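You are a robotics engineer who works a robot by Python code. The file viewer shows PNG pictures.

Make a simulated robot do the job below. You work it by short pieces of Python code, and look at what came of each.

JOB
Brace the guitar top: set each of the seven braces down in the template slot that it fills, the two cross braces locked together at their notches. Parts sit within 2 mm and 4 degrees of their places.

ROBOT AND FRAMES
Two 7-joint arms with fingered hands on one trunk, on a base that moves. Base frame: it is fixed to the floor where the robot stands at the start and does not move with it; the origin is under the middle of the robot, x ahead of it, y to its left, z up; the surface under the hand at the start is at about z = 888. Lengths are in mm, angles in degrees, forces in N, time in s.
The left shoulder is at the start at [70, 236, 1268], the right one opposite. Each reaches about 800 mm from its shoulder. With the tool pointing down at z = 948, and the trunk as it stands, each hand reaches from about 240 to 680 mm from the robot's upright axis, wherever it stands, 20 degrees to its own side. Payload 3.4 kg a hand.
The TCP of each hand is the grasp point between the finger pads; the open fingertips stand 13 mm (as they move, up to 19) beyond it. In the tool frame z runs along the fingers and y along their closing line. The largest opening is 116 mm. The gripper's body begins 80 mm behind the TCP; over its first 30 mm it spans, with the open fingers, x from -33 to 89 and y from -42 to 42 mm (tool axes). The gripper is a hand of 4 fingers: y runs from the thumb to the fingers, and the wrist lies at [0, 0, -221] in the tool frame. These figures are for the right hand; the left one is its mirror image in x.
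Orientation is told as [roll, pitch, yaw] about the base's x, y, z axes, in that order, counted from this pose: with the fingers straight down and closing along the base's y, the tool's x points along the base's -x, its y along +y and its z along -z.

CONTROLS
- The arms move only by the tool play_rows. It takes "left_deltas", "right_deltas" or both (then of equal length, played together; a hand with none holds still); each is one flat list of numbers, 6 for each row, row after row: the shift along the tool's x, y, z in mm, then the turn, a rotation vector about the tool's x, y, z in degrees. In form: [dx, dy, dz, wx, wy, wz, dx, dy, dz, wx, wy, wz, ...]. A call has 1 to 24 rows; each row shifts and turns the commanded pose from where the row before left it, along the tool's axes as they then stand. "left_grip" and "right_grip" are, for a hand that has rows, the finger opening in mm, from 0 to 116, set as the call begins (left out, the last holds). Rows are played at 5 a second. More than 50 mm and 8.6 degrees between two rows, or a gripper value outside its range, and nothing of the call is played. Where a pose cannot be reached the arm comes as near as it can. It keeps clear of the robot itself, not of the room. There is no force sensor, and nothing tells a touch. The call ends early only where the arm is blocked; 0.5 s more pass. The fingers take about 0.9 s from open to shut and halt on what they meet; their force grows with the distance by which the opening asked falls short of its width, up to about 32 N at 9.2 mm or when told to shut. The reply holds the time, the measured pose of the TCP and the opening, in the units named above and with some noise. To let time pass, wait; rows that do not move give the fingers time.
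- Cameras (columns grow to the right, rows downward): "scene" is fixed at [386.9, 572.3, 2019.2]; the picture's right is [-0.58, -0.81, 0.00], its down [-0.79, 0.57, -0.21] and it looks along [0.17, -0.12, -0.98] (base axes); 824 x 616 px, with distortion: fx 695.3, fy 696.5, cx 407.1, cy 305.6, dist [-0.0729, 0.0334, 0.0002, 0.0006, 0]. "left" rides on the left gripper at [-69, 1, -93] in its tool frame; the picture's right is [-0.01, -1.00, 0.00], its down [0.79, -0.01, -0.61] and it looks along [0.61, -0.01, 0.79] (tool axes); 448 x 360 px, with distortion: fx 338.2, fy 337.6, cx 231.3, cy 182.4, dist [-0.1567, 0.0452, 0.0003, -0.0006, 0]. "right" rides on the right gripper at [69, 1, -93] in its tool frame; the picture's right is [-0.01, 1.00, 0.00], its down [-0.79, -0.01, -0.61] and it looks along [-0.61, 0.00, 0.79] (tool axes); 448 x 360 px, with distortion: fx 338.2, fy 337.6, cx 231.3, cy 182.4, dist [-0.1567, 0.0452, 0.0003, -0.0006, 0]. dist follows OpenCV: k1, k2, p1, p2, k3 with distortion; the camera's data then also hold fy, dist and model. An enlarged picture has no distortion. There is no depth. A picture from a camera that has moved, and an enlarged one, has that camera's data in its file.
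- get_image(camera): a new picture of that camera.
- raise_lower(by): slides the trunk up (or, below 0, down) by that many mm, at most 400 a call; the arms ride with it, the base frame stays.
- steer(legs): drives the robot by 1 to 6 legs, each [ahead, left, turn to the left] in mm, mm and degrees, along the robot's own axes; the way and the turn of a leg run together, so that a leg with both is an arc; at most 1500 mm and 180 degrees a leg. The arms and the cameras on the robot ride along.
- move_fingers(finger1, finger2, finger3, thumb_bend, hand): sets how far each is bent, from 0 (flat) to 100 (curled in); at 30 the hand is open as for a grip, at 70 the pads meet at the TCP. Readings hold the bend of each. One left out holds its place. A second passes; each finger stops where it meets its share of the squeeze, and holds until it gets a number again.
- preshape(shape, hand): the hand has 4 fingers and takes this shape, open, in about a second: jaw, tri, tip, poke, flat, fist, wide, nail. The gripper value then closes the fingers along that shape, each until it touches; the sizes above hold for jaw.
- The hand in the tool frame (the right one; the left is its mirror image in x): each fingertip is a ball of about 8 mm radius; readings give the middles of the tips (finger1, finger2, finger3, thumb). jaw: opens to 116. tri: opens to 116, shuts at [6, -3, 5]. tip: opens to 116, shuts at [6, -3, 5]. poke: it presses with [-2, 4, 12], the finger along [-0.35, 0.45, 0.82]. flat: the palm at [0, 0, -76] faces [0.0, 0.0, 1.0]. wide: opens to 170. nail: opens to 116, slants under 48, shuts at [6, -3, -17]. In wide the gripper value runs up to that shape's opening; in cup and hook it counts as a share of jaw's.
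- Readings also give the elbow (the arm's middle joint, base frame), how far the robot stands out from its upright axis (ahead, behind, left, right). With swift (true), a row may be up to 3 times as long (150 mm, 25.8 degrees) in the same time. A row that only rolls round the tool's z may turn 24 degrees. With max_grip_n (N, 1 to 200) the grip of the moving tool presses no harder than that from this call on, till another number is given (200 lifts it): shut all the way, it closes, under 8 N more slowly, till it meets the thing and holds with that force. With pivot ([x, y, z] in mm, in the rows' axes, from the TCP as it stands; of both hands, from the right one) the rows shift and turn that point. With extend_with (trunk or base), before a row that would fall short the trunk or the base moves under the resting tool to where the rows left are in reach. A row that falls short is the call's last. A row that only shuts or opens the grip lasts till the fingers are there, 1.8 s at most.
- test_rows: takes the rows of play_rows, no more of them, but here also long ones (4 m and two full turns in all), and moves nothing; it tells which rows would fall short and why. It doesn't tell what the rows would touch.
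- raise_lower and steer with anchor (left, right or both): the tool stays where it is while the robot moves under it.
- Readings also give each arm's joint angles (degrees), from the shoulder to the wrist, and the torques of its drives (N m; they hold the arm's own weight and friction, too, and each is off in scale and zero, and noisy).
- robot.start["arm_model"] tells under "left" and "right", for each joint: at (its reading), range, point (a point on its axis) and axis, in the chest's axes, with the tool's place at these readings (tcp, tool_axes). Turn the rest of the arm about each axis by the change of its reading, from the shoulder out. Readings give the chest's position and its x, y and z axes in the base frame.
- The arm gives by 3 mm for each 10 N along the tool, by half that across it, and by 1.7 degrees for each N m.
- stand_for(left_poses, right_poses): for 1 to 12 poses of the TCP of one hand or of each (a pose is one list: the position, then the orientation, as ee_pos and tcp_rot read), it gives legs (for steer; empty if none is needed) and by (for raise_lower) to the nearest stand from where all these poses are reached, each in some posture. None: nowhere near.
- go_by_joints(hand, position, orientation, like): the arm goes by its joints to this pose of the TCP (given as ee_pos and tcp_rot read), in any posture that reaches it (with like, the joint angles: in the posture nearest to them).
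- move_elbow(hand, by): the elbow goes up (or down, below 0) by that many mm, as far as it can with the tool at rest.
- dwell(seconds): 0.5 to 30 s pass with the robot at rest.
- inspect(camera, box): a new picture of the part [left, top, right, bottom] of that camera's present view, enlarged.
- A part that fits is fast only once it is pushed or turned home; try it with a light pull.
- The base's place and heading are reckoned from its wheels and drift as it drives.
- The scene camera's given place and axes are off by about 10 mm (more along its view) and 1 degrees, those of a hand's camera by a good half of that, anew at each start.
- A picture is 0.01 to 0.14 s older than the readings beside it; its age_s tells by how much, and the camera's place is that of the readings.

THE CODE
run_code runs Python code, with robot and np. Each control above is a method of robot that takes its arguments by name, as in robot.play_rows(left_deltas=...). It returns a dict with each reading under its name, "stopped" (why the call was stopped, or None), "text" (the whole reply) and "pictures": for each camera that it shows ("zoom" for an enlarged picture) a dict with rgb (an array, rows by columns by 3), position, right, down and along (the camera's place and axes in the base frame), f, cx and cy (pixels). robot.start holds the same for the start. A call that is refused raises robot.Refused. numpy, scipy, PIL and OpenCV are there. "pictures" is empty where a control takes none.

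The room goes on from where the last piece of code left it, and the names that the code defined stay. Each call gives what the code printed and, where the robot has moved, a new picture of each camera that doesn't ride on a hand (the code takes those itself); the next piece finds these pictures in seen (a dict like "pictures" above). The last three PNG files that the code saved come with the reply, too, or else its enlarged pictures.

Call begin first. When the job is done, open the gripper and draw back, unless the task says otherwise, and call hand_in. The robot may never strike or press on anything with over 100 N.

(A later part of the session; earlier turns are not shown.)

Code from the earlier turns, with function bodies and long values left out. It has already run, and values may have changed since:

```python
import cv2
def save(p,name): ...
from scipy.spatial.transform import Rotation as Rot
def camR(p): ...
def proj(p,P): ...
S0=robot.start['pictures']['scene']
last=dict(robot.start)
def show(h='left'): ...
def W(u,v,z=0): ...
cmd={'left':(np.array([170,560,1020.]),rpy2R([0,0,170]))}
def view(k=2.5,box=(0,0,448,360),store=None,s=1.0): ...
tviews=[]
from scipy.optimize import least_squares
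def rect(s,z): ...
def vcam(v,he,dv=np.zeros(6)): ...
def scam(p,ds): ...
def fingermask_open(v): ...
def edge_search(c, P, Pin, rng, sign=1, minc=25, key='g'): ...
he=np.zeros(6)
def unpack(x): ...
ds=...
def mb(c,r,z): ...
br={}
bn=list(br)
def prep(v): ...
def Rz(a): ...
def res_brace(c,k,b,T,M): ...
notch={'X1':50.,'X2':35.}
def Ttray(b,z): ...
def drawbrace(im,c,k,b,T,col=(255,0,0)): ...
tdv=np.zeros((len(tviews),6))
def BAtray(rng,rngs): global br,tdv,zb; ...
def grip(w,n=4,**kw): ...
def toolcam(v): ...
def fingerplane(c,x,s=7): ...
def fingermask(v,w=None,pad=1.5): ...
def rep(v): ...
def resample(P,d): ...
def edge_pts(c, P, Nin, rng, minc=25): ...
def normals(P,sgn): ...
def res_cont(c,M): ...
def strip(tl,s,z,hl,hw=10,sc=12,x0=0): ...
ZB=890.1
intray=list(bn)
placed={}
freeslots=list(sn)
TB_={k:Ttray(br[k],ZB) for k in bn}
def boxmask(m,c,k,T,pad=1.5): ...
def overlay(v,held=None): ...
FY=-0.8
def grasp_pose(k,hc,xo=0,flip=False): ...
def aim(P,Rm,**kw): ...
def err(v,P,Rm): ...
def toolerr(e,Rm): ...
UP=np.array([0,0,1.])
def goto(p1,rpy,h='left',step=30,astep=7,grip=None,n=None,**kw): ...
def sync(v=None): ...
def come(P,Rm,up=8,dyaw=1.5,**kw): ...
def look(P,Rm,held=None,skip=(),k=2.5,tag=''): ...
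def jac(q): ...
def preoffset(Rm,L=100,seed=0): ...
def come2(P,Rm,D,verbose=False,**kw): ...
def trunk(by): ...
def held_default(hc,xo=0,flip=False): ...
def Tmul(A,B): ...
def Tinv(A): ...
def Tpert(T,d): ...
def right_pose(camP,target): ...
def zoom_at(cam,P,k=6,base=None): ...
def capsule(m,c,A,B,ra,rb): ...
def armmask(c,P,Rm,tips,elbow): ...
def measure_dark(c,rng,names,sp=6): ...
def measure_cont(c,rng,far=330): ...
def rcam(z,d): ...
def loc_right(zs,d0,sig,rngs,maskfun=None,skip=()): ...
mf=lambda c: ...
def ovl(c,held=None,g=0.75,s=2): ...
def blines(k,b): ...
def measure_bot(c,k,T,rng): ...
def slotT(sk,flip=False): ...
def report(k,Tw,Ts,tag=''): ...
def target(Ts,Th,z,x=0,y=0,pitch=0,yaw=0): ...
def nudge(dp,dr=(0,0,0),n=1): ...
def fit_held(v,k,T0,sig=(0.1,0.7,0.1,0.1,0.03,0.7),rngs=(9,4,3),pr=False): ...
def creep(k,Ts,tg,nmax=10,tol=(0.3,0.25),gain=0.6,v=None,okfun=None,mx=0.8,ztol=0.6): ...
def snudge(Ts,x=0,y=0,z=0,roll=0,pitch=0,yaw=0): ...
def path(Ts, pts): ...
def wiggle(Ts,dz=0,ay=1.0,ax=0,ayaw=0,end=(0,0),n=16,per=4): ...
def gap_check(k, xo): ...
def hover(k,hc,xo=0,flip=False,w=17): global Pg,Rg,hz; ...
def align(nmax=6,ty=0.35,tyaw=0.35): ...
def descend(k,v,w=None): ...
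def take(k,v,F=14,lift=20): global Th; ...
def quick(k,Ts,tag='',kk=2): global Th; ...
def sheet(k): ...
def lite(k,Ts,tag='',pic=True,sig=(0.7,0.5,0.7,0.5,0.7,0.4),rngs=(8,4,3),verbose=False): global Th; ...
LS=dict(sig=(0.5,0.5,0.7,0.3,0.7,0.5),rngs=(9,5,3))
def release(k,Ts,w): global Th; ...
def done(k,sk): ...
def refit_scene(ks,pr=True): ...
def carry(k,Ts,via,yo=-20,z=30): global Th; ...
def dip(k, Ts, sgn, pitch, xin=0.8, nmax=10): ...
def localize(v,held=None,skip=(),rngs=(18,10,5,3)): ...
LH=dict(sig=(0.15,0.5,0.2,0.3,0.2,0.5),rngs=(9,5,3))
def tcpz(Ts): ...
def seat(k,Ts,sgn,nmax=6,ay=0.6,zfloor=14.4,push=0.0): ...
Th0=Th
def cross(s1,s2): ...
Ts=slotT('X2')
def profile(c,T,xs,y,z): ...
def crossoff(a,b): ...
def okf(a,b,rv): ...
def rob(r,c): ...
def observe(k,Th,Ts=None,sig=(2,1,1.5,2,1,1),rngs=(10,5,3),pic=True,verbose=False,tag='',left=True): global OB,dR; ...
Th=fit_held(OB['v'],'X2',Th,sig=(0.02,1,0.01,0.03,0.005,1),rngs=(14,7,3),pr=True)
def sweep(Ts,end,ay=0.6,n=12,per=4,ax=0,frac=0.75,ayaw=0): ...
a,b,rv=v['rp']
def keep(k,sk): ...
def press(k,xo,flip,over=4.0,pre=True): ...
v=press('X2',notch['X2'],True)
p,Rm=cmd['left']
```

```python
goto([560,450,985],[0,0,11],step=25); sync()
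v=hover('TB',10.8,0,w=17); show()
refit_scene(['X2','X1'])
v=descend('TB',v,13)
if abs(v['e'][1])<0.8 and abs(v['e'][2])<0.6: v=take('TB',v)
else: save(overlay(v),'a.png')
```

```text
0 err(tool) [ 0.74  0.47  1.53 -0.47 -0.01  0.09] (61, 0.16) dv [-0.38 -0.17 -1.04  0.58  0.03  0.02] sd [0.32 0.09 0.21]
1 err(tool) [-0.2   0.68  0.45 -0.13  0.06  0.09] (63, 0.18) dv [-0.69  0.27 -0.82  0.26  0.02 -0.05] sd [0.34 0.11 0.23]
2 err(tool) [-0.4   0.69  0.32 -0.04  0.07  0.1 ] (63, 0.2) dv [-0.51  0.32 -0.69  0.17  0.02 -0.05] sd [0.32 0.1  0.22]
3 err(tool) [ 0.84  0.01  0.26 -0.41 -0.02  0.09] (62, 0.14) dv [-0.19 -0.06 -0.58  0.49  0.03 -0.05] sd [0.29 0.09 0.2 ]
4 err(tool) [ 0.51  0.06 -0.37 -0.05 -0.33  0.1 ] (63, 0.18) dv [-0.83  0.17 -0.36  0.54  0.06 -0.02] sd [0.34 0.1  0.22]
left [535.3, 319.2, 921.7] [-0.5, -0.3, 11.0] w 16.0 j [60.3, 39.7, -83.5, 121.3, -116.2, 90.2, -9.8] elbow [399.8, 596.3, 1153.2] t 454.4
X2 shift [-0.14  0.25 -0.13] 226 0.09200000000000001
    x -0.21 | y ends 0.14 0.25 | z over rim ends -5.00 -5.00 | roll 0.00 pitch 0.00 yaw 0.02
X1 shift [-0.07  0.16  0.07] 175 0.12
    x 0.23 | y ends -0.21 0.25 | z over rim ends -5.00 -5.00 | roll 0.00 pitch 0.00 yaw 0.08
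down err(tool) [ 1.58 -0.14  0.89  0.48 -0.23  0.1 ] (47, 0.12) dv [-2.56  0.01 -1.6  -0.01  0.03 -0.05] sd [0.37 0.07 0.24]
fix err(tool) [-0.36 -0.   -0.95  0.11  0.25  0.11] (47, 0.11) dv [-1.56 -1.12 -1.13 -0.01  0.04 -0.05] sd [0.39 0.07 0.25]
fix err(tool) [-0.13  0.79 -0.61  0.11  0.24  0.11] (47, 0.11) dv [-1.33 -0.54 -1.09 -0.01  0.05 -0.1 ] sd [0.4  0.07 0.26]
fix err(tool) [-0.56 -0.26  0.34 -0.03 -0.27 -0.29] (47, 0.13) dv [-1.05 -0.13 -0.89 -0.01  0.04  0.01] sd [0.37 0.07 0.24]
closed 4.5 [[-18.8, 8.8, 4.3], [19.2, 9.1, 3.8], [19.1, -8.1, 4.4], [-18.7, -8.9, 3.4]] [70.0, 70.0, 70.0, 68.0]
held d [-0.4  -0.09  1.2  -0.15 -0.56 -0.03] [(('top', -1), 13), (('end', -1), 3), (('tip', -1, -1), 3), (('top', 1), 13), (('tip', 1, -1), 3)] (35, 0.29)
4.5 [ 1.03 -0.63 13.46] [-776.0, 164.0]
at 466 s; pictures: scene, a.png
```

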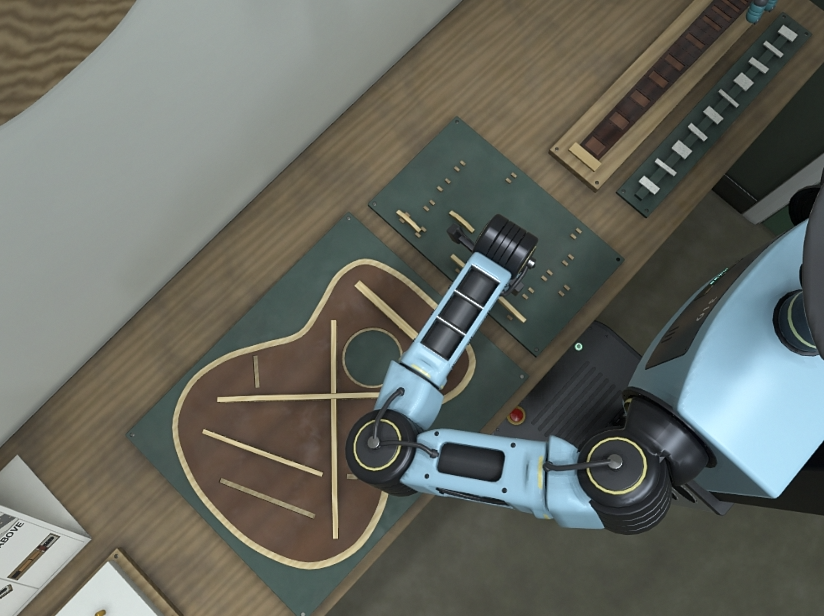

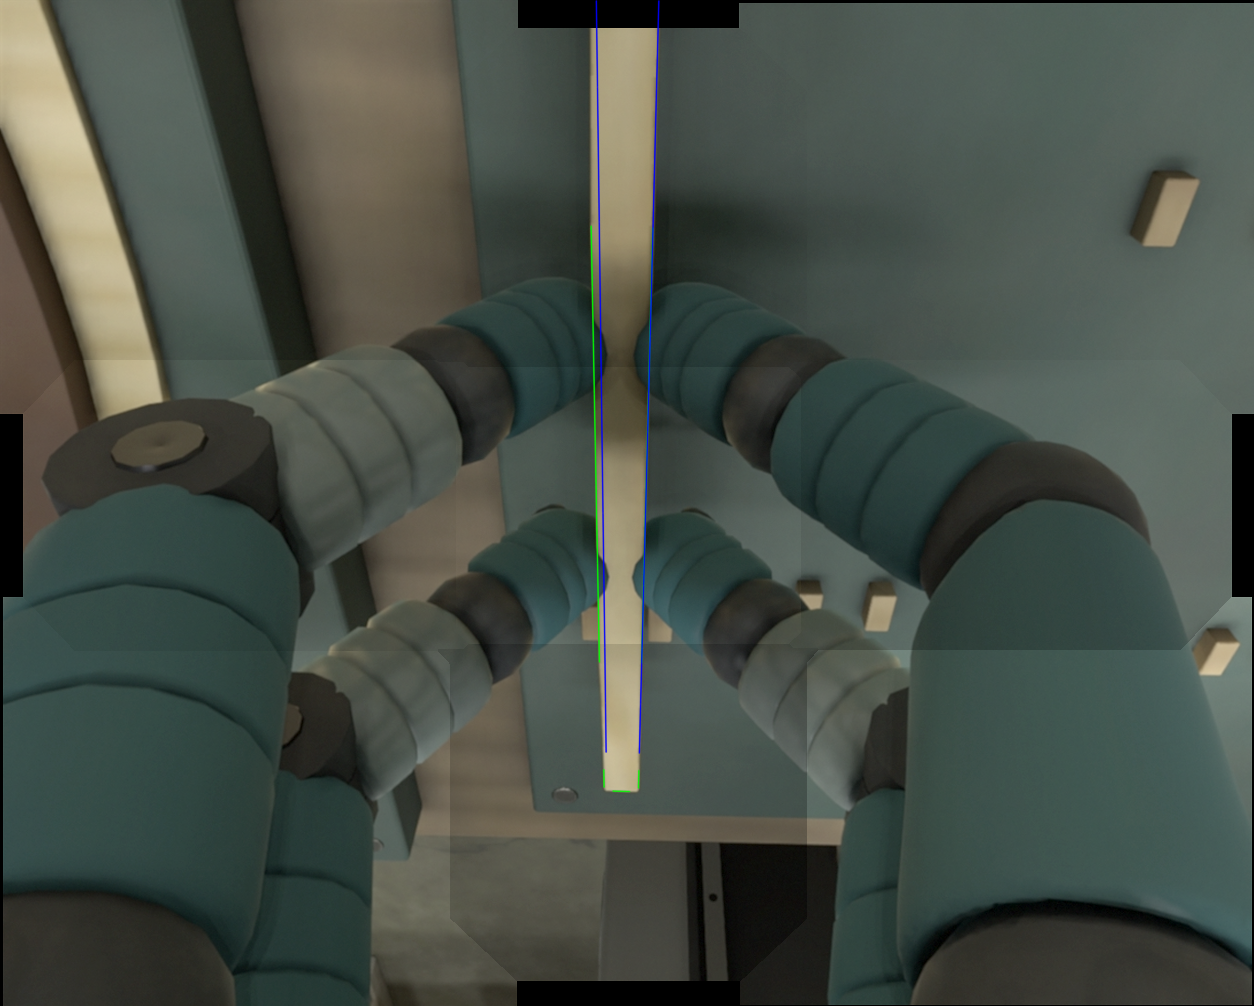

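```python
Ts=slotT('TB'); Th=Tpert(Th,np.array([0,0,-1.0,0,0.3,0])); v=carry('TB',Ts,[([520,600,980],[0,0,25])],yo=-18,z=32)
print(Rot.from_matrix(np.diag([-1,1,-1])@Th[0]).as_rotvec(degrees=True).round(2))
```

```text
left [477.9, 790.0, 952.9] [0.2, -0.1, 34.8] w 5.2 j [53.0, 90.9, -70.3, 86.2, -88.5, 72.6, -70.7] elbow [202.0, 684.9, 1261.0] t 475.6
held d [-0.24 -0.21  0.08  0.15  0.03 -0.  ] [(('top', -1), 14), (('end', -1), 3), (('tip', -1, -1), 3), (('top', 1), 15), (('tip', 1, -1), 3)] (38, 0.24)
 left (91, 0.11) [0.08 0.09 0.03] adj [-0.02 -0.04 -0.01] right (1564, 0.16) | moved in hand [-0.72  0.11 -0.42  0.51 -0.02  0.01] w 5.2 rms 0.49
   L [(('top', -1), 14, 0.17), (('end', -1), 3, 0.0), (('tip', -1, -1), 3, -0.11), (('top', 1), 16, -0.09), (('tip', 1, -1), 3, -0.16)]
    []
    []
    [(('top', -1), 2, 0.22), (('end', -1), 3, -0.22), (('tip', -1, -1), 3, 0.09), (('tip', -1, 1), 2, 0.18), (('top', 1), 2, -0.24), (('tip', 1, -1), 3, -0.25), (('tip', 1, 1), 3, 0.06), (('bot', -1), 27, 0.06)]
    [(('top', -1), 1, 0.38), (('tip', -1, 1), 3, 0.03), (('top', 1), 2, -0.09), (('end', 1), 3, 0.34), (('tip', 1, 1), 3, 0.08), (('bot', -1), 21, 0.04)]
    x -0.02 | y ends -16.45 -17.06 | z over rim ends 30.79 31.76 | roll 0.70 pitch -0.34 yaw -0.22
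    tcp over rim 46.09 in hand [ 1.98 -0.73 14.8 ]
[ 0.48  0.02 -0.32]
at 477 s; pictures: scene, a.png, b.png
```

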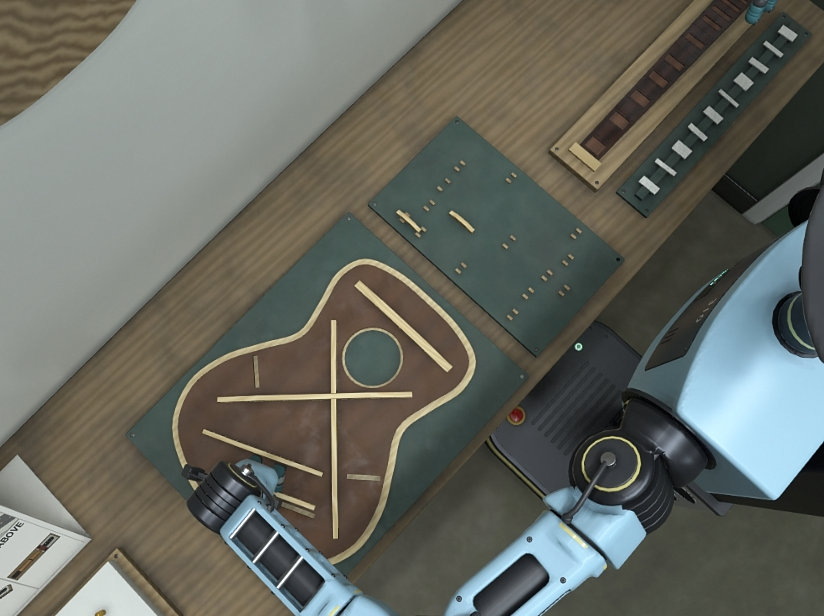

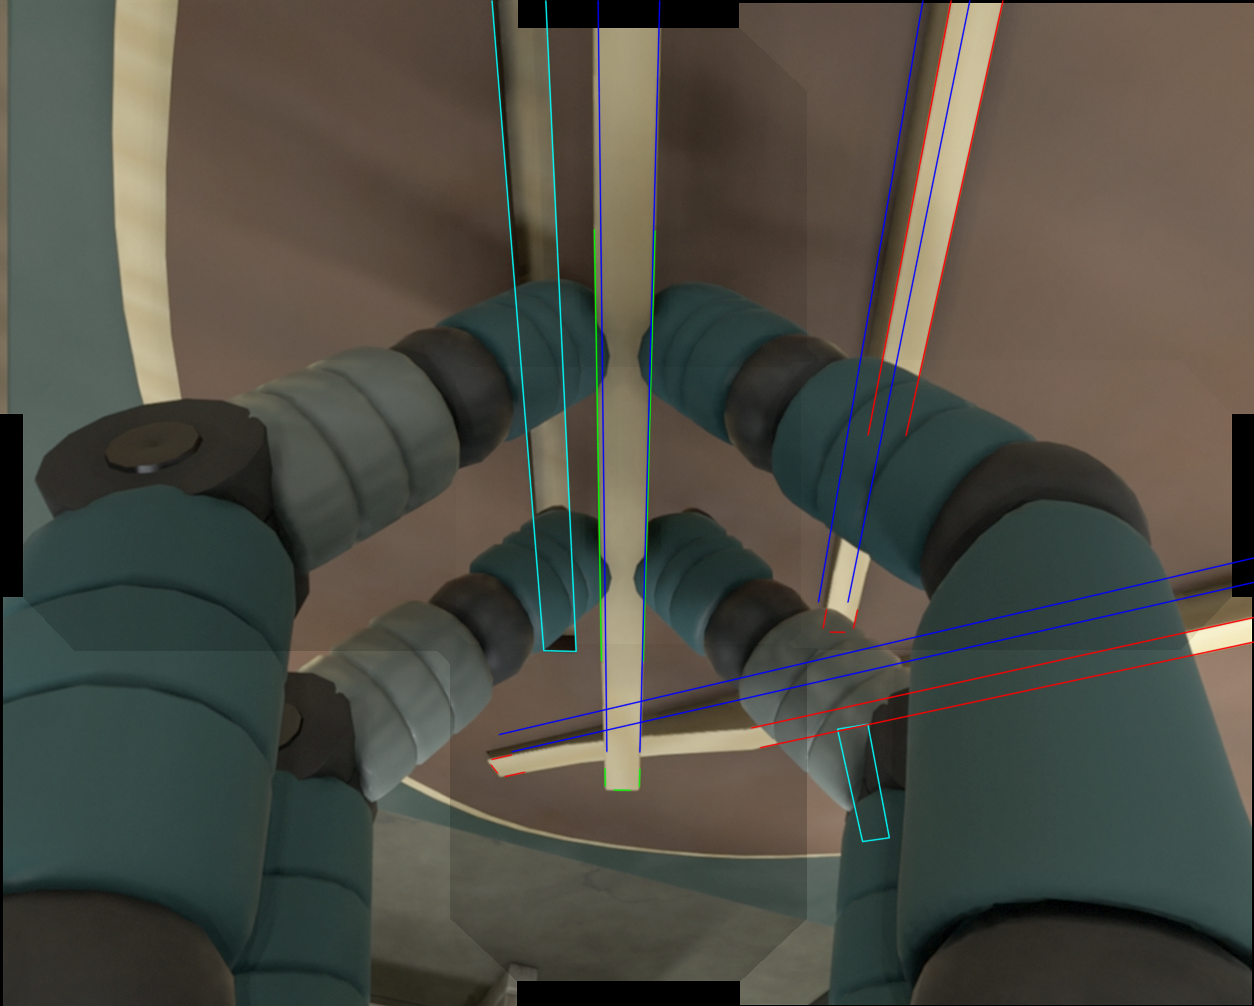

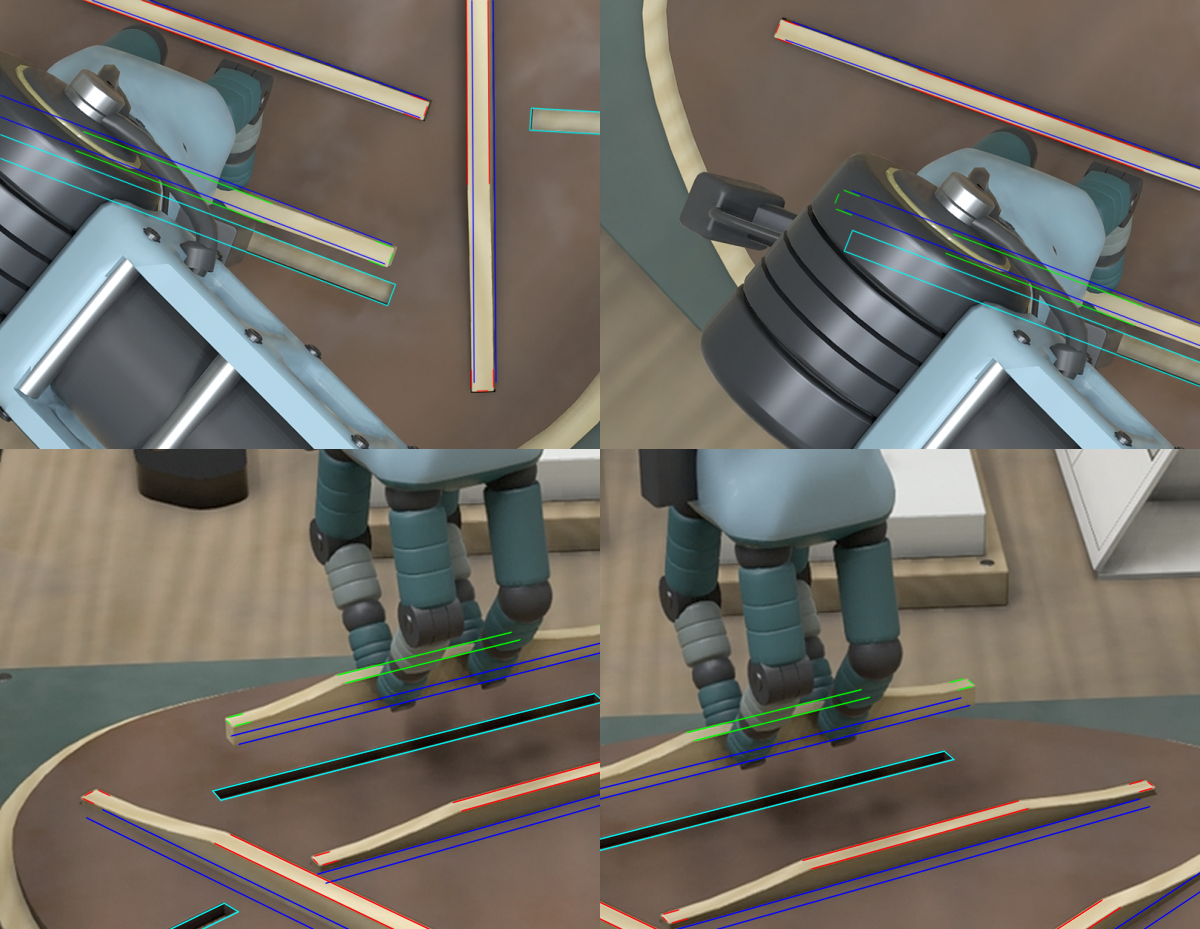

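```python
def seat(k,Ts,sgn,nmax=6,ay=0.6,zfloor=14.3,push=0.0,thr=-0.3):
    for i in range(nmax):
        a,b,rv=OB['rep']; lo,hi=(b,a) if sgn>0 else (a,b); x=(a[0]+b[0])/2; z0=tcpz(Ts); y=(a[1]+b[1])/2
        room=z0-zfloor-19*abs(np.radians(rv[1]))
        if lo[2]<thr and hi[2]<thr and room<0.6 and abs(x)<0.6 and max(abs(a[1]),abs(b[1]))<0.6: return True
        if lo[2]>-0.7 and hi[2]>0.5: st='enter'; mv=[np.clip(-sgn*0.5-x,-0.5,0.5),-lo[1],-min(room,lo[2]+2.0),0,0]
        elif hi[2]>0 and sgn*x<-0.25: st='along'; mv=[sgn*0.25-x,-y*0.8,-min(room,0.3),0,0]
        else: st='level'; mv=[np.clip(sgn*0.1-x,-0.4,0.4),-y*0.8,-max(z0-zfloor,0),0,-rv[1]]
        mv[2]=max(mv[2],-(3.5-push)) if push>1.5 else mv[2]
        sweep(Ts,mv,ay=ay if st=='enter' else ay*0.7); v=lite(k,Ts,tag=st+str(np.round(mv,1)),pic=False,**LS)
        push=max(0,push-mv[2]-(z0-tcpz(Ts))); print('    push %.1f'%push)
        if push>3 or np.abs(OB['Th'][1]-Th0[1]).max()>2: return False
    return False
v,ok=dip('TB',Ts,-1,1.8)
v=lite('TB',Ts,pic=False,**LH); Th0=Th
ok=seat('TB',Ts,-1,nmax=5); print(ok); save(overlay(OB['v'],('TB',Th)),'a.png'); sheet('TB')
```

```text
hi (59, 0.12) sd0.16 hd[0.00 0.01](39, 0.3) x 1.60 | y ends -0.63 0.14 | z over rim ends 10.03 14.78 | roll -0.10 pitch -1.69 yaw 0.27
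0 (55, 0.13) sd0.17 hd[0.00 -0.00](39, 0.35) x 1.03 | y ends -0.42 -0.92 | z over rim ends 3.61 9.09 | roll 0.04 pitch -1.94 yaw -0.18
1 (56, 0.1) sd0.16 hd[-0.00 -0.00](39, 0.34) x 0.07 | y ends 0.09 -0.45 | z over rim ends 1.72 7.06 | roll 0.09 pitch -1.89 yaw -0.19
ok True
 left (56, 0.14) [0.14 0.1  0.03] adj [ 0.32  0.09 -0.07] right (1445, 0.15) | moved in hand [-0.03 -0.07  0.1  -0.2  -0.1  -0.04] w 5.2 rms 0.82
    x 0.38 | y ends -0.05 -0.80 | z over rim ends 1.69 7.27 | roll 0.12 pitch -1.98 yaw -0.27
    tcp over rim 19.24 in hand [ 2.01 -0.8  14.7 ]
enter[ 0.1  0.  -3.7  0.   0. ] left (55, 0.19) [0.17 0.1  0.04] adj [ 0.14  0.08 -0.04] right (1433, 0.13) | moved in hand [-0.03  0.15 -0.13 -0.23  0.6   0.3 ] w 4.1 rms 0.64
    x 0.26 | y ends 0.24 0.37 | z over rim ends -0.09 3.91 | roll -0.13 pitch -1.42 yaw 0.04
    tcp over rim 16.79 in hand [ 2.03 -0.65 14.83]
    push 1.2
enter[ 0.2 -0.2 -1.9  0.   0. ] left (54, 0.21) [0.17 0.1  0.04] adj [-0.18 -0.04  0.03] right (1438, 0.12) | moved in hand [ 0.11 -0.    0.08  0.04  0.15 -0.16] w 4.1 rms 0.50
    x 0.37 | y ends -0.03 -0.33 | z over rim ends -2.00 1.83 | roll -0.17 pitch -1.36 yaw -0.11
    tcp over rim 14.71 in hand [ 1.92 -0.65 14.74]
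    push 1.1
along[-0.6  0.1  0.   0.   0. ] left (54, 0.18) [0.15 0.1  0.03] adj [-0.12 -0.02  0.02] right (1437, 0.12) | moved in hand [ 0.23 -0.15  0.03  0.04 -0.09  0.13] w 4.1 rms 0.57
    x -0.61 | y ends -0.43 -0.32 | z over rim ends -1.91 2.15 | roll -0.10 pitch -1.44 yaw 0.04
    tcp over rim 14.88 in hand [ 1.7  -0.8  14.71]
    push 1.2
level[ 0.4  0.3 -0.6  0.   1.4] left (53, 0.19) [0.17 0.1  0.04] adj [-0.25 -0.09  0.05] right (1442, 0.12) | moved in hand [ 0.07 -0.02 -0.03  0.06 -0.35 -0.17] w 4.1 rms 0.54
    x -0.70 | y ends 0.13 -0.11 | z over rim ends -1.50 0.14 | roll 0.08 pitch -0.58 yaw -0.08
    tcp over rim 14.08 in hand [ 1.62 -0.82 14.74]
    push 1.0
level[ 0.4 -0.   0.   0.   0.6] left (54, 0.26) [0.16 0.1  0.04] adj [-0.14 -0.04  0.02] right (1442, 0.13) | moved in hand [ 0.1  -0.02  0.02  0.05 -0.08 -0.02] w 4.1 rms 0.53
    x -0.71 | y ends -0.01 -0.26 | z over rim ends -1.04 -0.13 | roll -0.02 pitch -0.32 yaw -0.09
    tcp over rim 14.14 in hand [ 1.53 -0.84 14.72]
    push 1.0
False
at 498 s; pictures: scene, a.png, b.png
```

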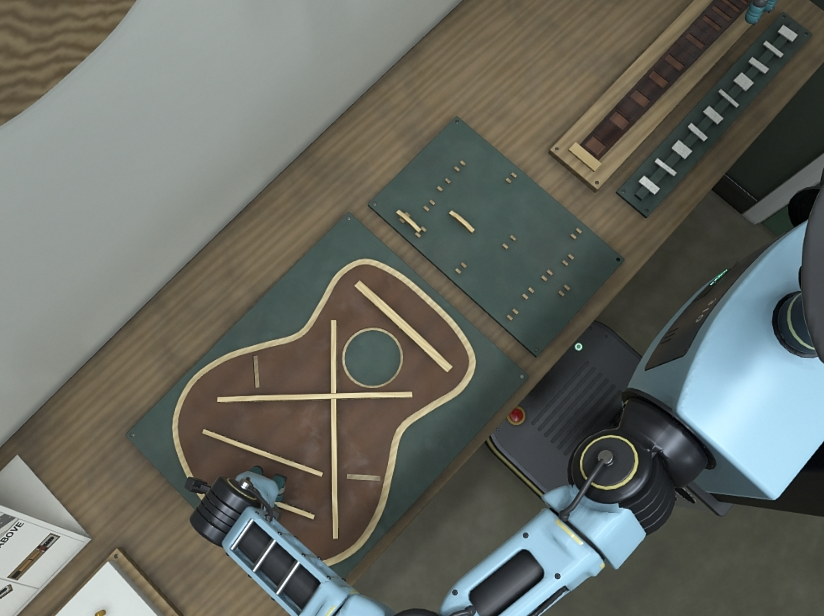

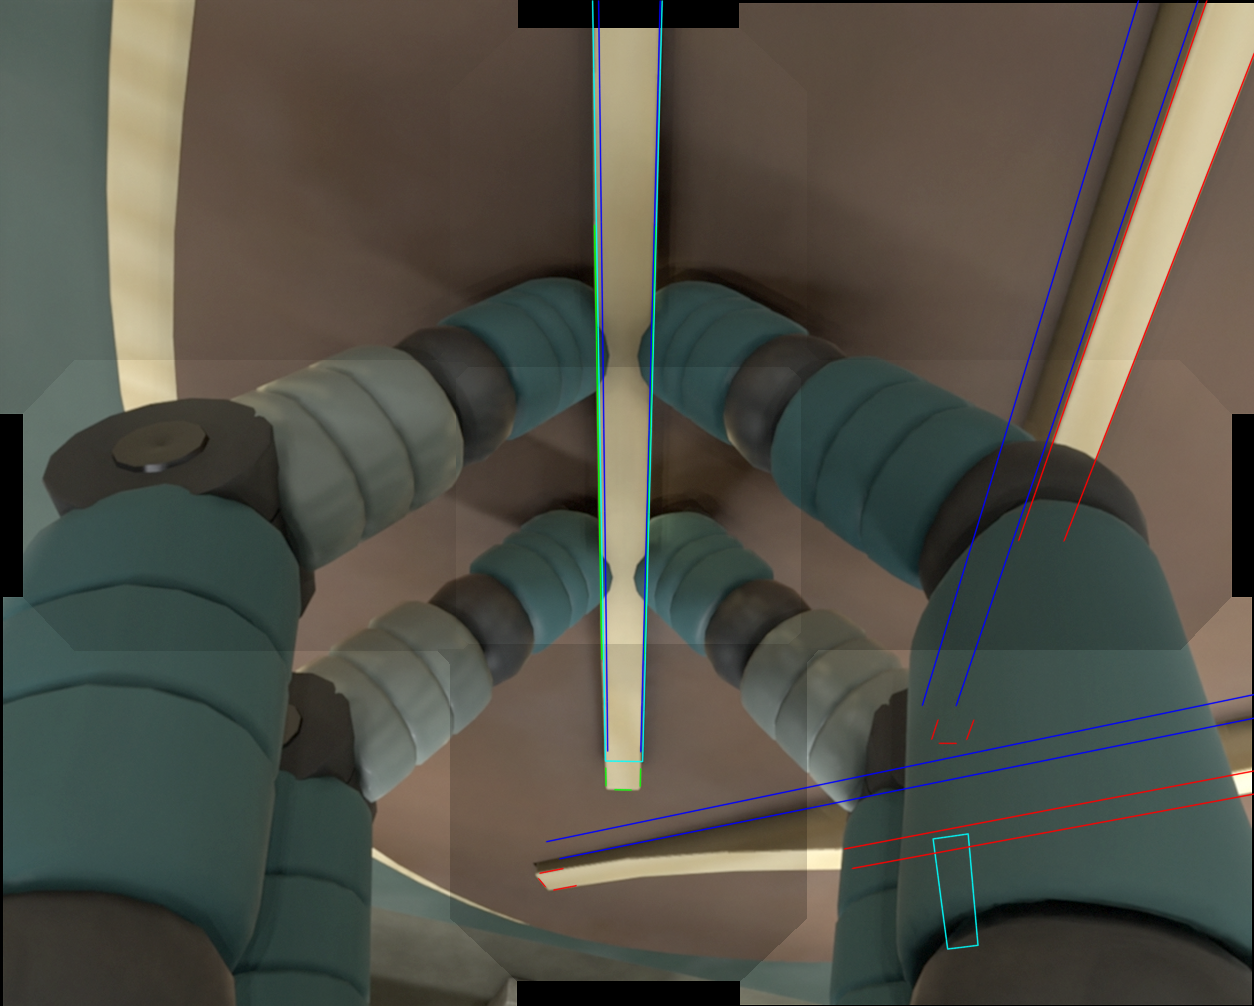

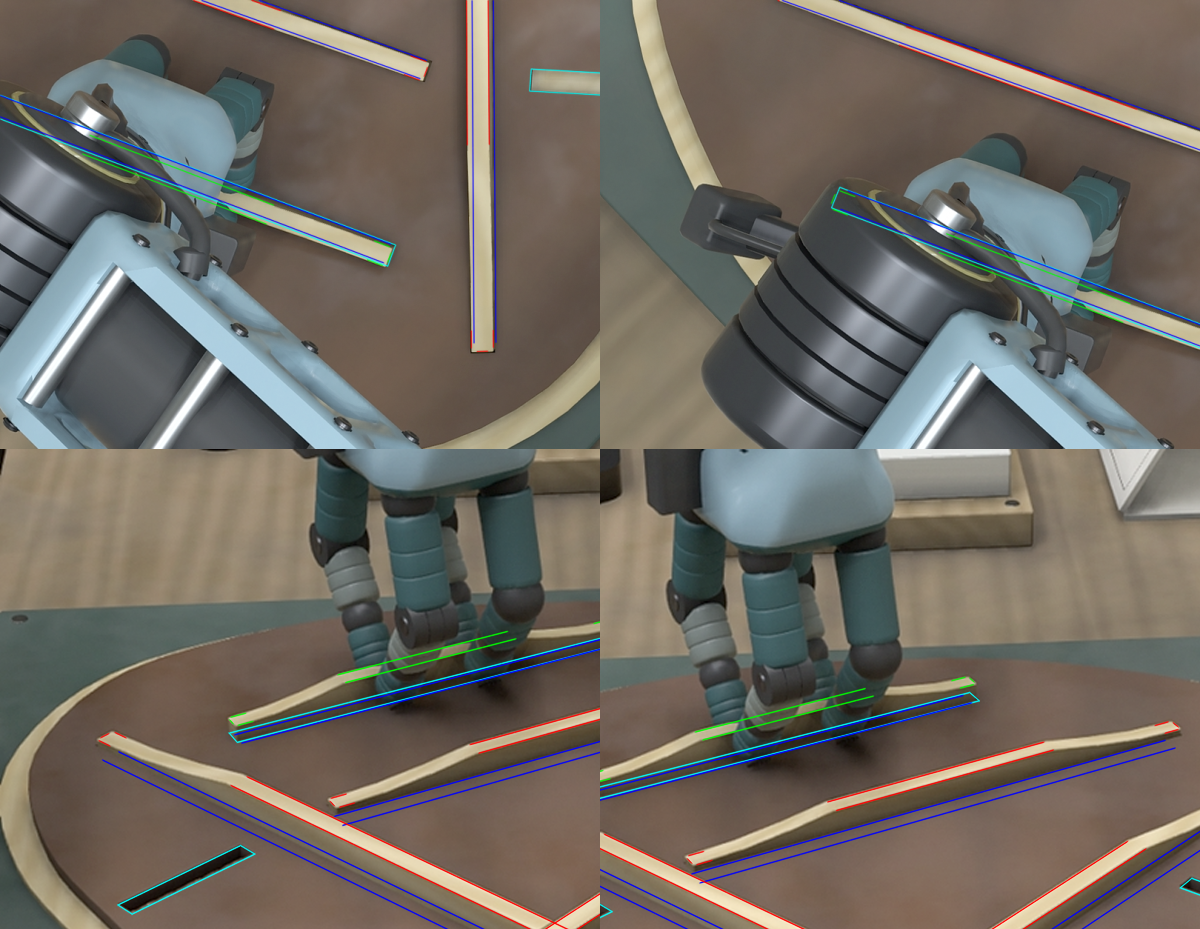

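```python
v=release('TB',Ts,11)
```

```text
10.8
 left (50, 0.2) [0.17 0.1  0.04] adj [-0.25 -0.09  0.05] right (1451, 0.12) | moved in hand [ 0.86  0.41  0.4   2.02 -0.25  0.02] w 10.8 rms 0.57
   L [(('top', -1), 24, 0.22), (('end', -1), 3, 0.04), (('tip', -1, -1), 3, -0.1), (('top', 1), 19, -0.35), (('tip', 1, -1), 3, -0.26)]
    []
    []
    [(('top', -1), 2, 0.3), (('end', -1), 3, -0.02), (('tip', -1, -1), 3, -0.01), (('tip', -1, 1), 3, -0.2), (('top', 1), 2, -0.15), (('end', 1), 2, -0.23), (('tip', 1, -1), 3, -0.36), (('tip', 1, 1), 3, -0.01)]
    [(('top', -1), 2, 0.06), (('tip', -1, -1), 1, -0.51), (('tip', -1, 1), 3, 0.0), (('top', 1), 2, -0.41), (('end', 1), 3, 0.03), (('tip', 1, 1), 3, 0.23)]
    x -0.43 | y ends -0.30 -0.35 | z over rim ends -4.76 -4.44 | roll 2.05 pitch -0.11 yaw -0.01
    tcp over rim 14.14 in hand [ 0.4  -0.28 18.74]
at 501 s; pictures: scene, a.png, b.png
```

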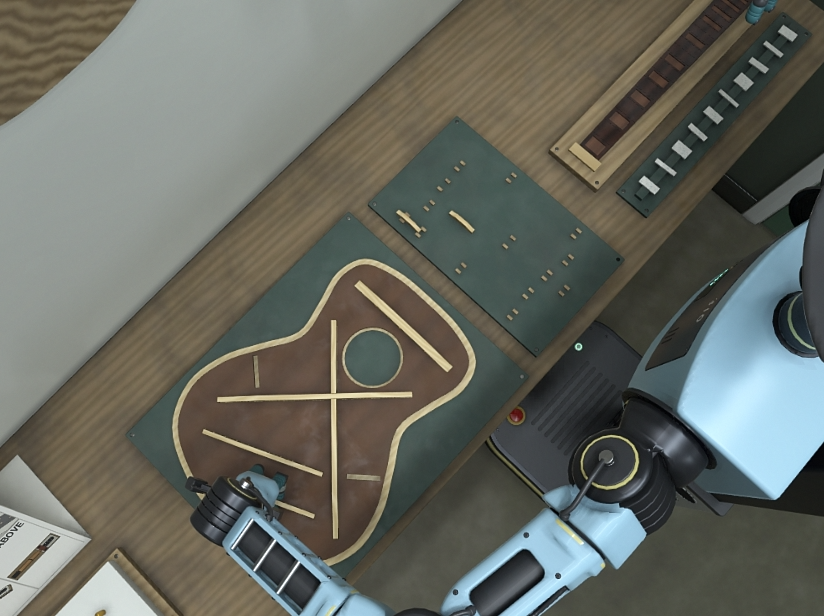

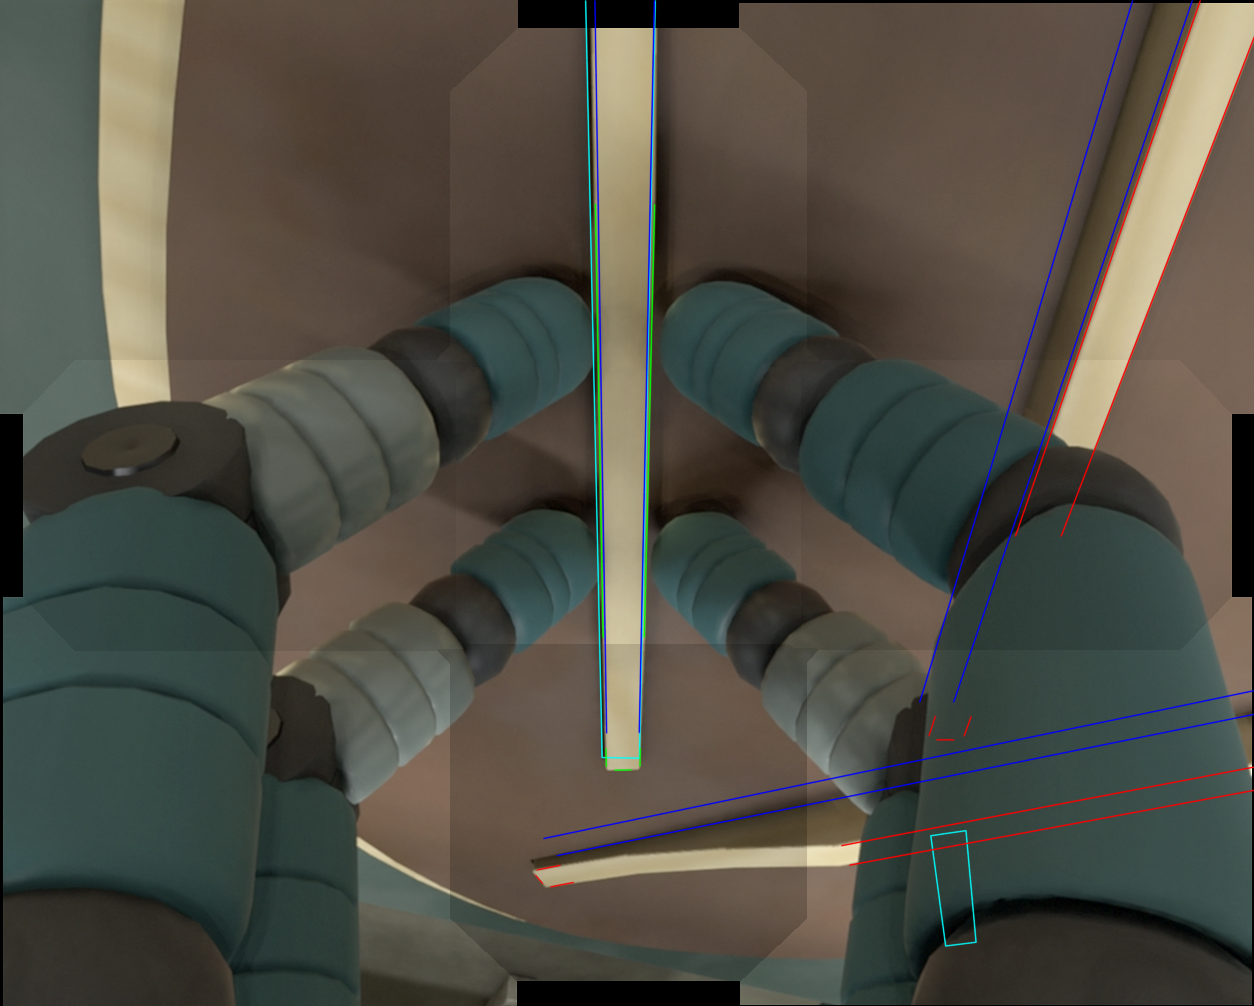

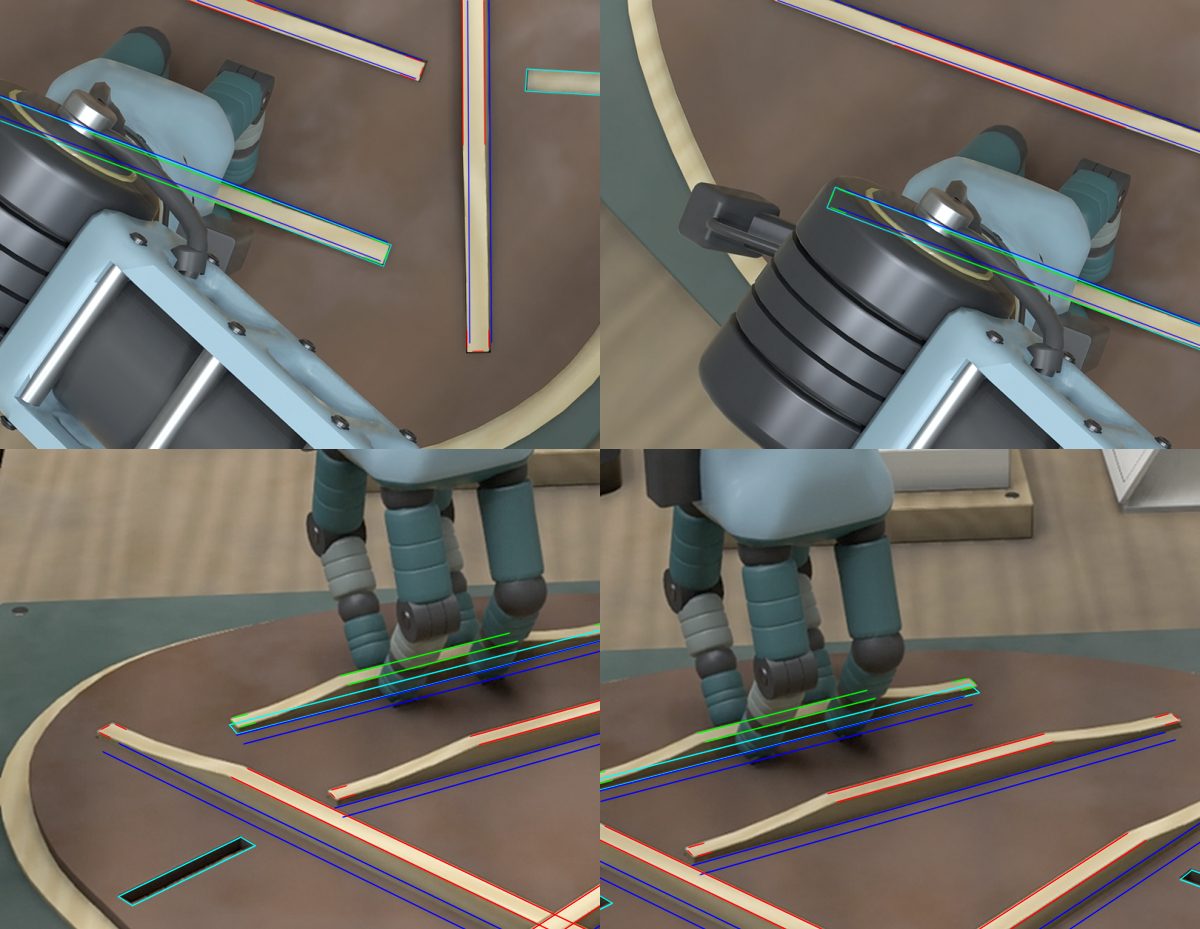

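```python
done('TB','TB')
pegpx=[(94,223),(137,223),(94,337),(136,337),(228,270),(272,270),(355,248),(415,248),(497,237),(543,237),(633,478),(676,478),(94,615),(137,615),(354,702),(415,702),(94,965),(137,965),(228,950),(273,950),(364,958),(406,958),(364,1072),(406,1072),(498,982),(543,982),(634,921),(676,921)]
pegs=np.array([W(850-r/3,250-c/3)[:2] for c,r in pegpx]); HP=np.array([894.1,9.9,4.9])
def pegrect(p,h): return rect(np.array([p[0],p[1],11.0,h[1],h[2]]),h[0])
def measure_pegs(c,rng,pegs,h):
    M=[]
    for i,p in enumerate(pegs):
        r=pegrect(p,h); d=r[0]-c['position']
        if d@c['along']<30: continue
        uv=proj(c,r[0]); H_,W_=c['g'].shape
        if not(0<uv[0]<W_ and 0<uv[1]<H_): continue
        rg=min(rng,2.0*c['f']/np.linalg.norm(d))
        for e in range(4):
            A,B=r[e],r[(e+1)%4]; t=(B-A)/np.linalg.norm(B-A); P=A+(B-A)*np.linspace(0.3,0.7,2)[:,None]
            uv=edge_search(c,P,P+np.array([-t[1],t[0],0]),max(2,int(rg)),minc=20); uv=uv[~np.isnan(uv[:,0])]
            if len(uv): M.append((i,e,np.c_[(uv[:,0]-c['cx'])/c['f'],(uv[:,1]-c['cy'])/c['f'],np.ones(len(uv))]))
    return M
def res_pegs(c,M,RR):
    if not M: return np.zeros(0)
    Rm=camR(c); I=np.concatenate([[m[0]]*len(m[2]) for m in M]); E_=np.concatenate([[m[1]]*len(m[2]) for m in M]); n=np.vstack([m[2] for m in M])
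    l=np.cross((RR[I,E_]-c['position'])@Rm.T,(RR[I,(E_+1)%4]-c['position'])@Rm.T); return (n*l).sum(1)/np.hypot(l[:,0],l[:,1])*c['f']
S1_=scam(S0,ds); cams=[scam(zoom_at('scene',W(u,v_,894),6,S1_),ds) for u in(530,650,770) for v_ in(60,180)]
for c in cams:
    for k in intray: boxmask(c['mask'],c,k,TB_[k],0.2)
for i,v_ in enumerate(tviews):
    c=vcam(v_,he,tdv[i]); c['mask']=fingermask_open(v_)
    for k in bn: boxmask(c['mask'],c,k,Ttray(br[k],ZB),0.2)
    cams.append(c)
for rng in(5,3):
    Ms=[measure_pegs(c,rng,pegs,HP) for c in cams]; x0=np.r_[pegs.ravel(),HP]
    def f(x):
        RR=np.array([pegrect(p,x[-3:]) for p in x[:-3].reshape(-1,2)]); return np.r_[rob(np.concatenate([res_pegs(c,M,RR) for c,M in zip(cams,Ms)])/0.5,2),(x-x0)/1.0]
    s=least_squares(f,x0); pegs=s.x[:-3].reshape(-1,2); HP=s.x[-3:]; print(HP,len(s.fun),np.median(np.abs(s.fun))*0.5,np.abs(s.x-x0).max())
RRp=np.array([pegrect(p,HP) for p in pegs])
refit_scene(['S1','S2'])
for k in('S1','S2'):
    Ti=Tinv(TB_[k]); Q=np.c_[pegs,np.full(len(pegs),HP[0])]@Ti[0].T+Ti[1]; print(k,Q[(np.abs(Q[:,0])<70)&(np.abs(Q[:,1])<35)].round(1))
```

```text
[894.19701324   9.82743166   4.81709438] 846 0.13912637621797067 0.39354032516715165
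[894.19264334   9.82778042   4.81798021] 850 0.13014446868544277 0.018173610256610573
S1 shift [-0.02 -0.01  0.02] 30 0.13999999999999999
S2 shift [ 0.08 -0.04 -0.02] 30 0.17200000000000001
S1 [[ 61.8  22.2   4.1]
 [ 61.5   7.2   4.1]
 [ 68.2 -20.4   4.1]]
S2 [[ 10.    6.5   4.1]
 [ 10.1  -7.6   4.1]
 [-27.8   6.5   4.1]
 [-27.8  -7.6   4.1]]
at 505 s; pictures: scene, 2475_zoom.png, 2476_zoom.png, 2477_zoom.png
```

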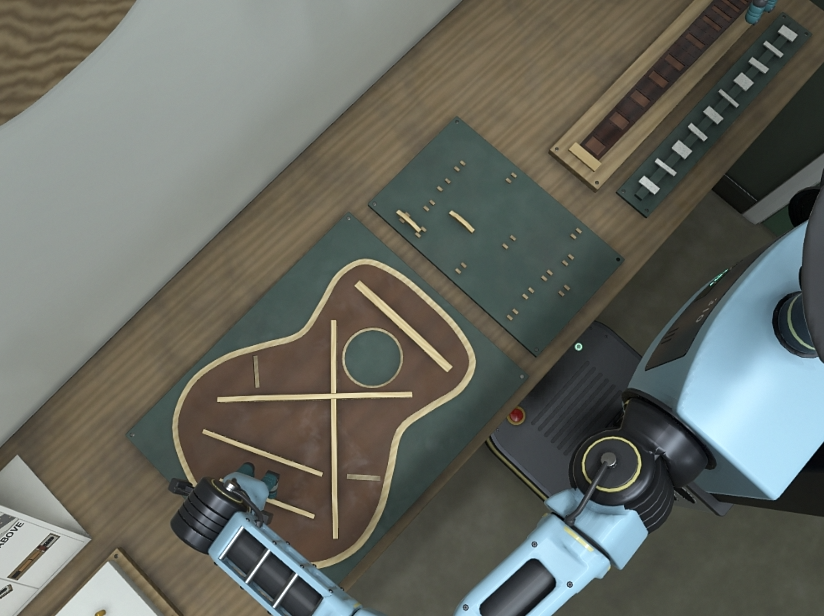

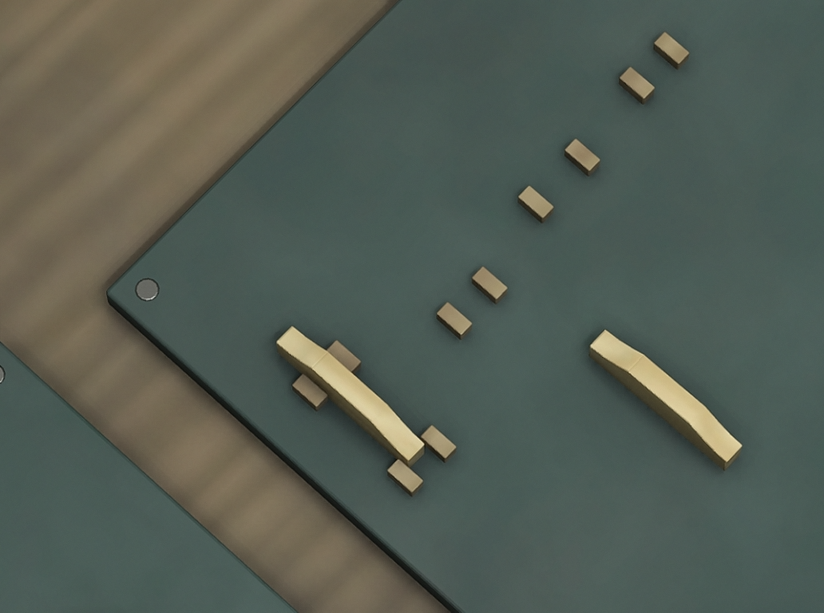

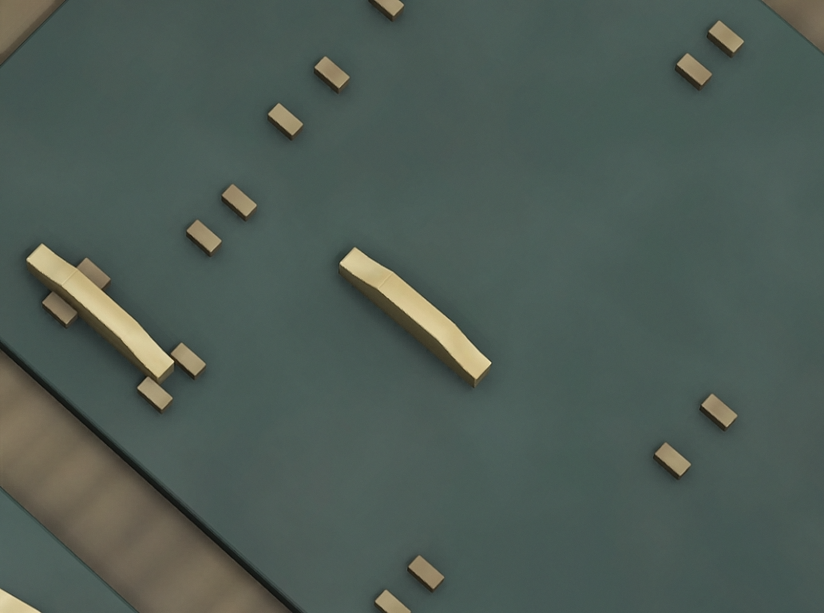

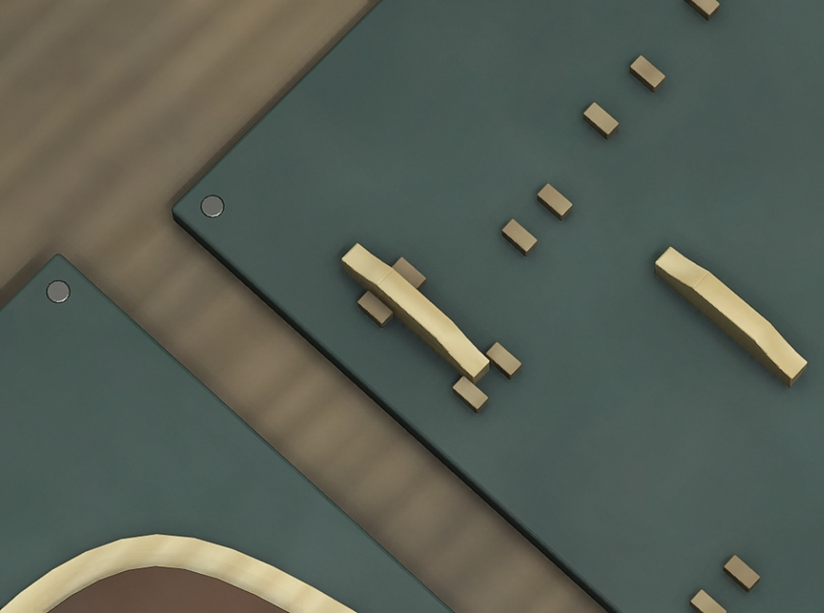

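```python
import inspect as _i
refit_scene(['TB'])
src=_i.getsource(localize)
src=src.replace("Mc=measure_cont(c,rng)","Mc=measure_cont(c,rng); Mp=measure_pegs(c,min(rng,8),pegs,HP) if (USEPEG and rng<12 and c['position'][1]<520) else []; v['np']=len(Mp)")
src=src.replace("[res_slots(c,Ms,E),res_cont(c,Mc)]","[res_slots(c,Ms,E),res_cont(c,Mc),res_pegs(c,Mp,RRp)*0.6]")
USEPEG=True
localize_old=localize
exec(src,globals())
print(len(pegs),HP, RRp.shape)
show()
goto([520,640,995],[0,0,25],step=25); sync()
goto([640,300,990],[0,0,12],step=25); sync(); show()
v=view(k=2); localize(v); print(v['q'],v['dv'].round(2),v['sd'].round(2),v['np'])
im=overlay(v); c=vcam(v,he,v['dv'])
for p in pegs: 
    r=pegrect(p,HP); uv=np.array([proj(c,x) for x in r])
    if (r[0]-c['position'])@c['along']>30: cv2.polylines(im,[np.round(uv).astype(np.int32)],True,(255,0,255),1)
save(im,'a.png')
```

```text
TB shift [ 0.13  0.58 -0.05] 15 0.12
    x -0.32 | y ends -0.01 -0.18 | z over rim ends -5.00 -5.00 | roll 0.00 pitch 0.00 yaw -0.06
28 [894.19264334   9.82778042   4.81798021] (28, 4, 3)
left [467.4, 803.8, 982.7] [-0.5, 0.3, 35.0] w 20.0 j [53.5, 93.4, -66.8, 85.0, -86.1, 77.1, -74.3] elbow [196.0, 680.3, 1275.2] t 505.0
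left [639.5, 299.0, 990.7] [0.0, -0.4, 12.0] w 20.0 j [65.6, 24.3, -72.4, 98.2, -111.7, 99.4, -20.3] elbow [451.7, 541.1, 1171.9] t 510.6
(110, 0.1) [-0.47  0.12 -0.64  0.13 -0.06 -0.07] [0.05 0.06 0.05 0.03 0.03 0.01] 36
at 512 s; pictures: scene, a.png
```

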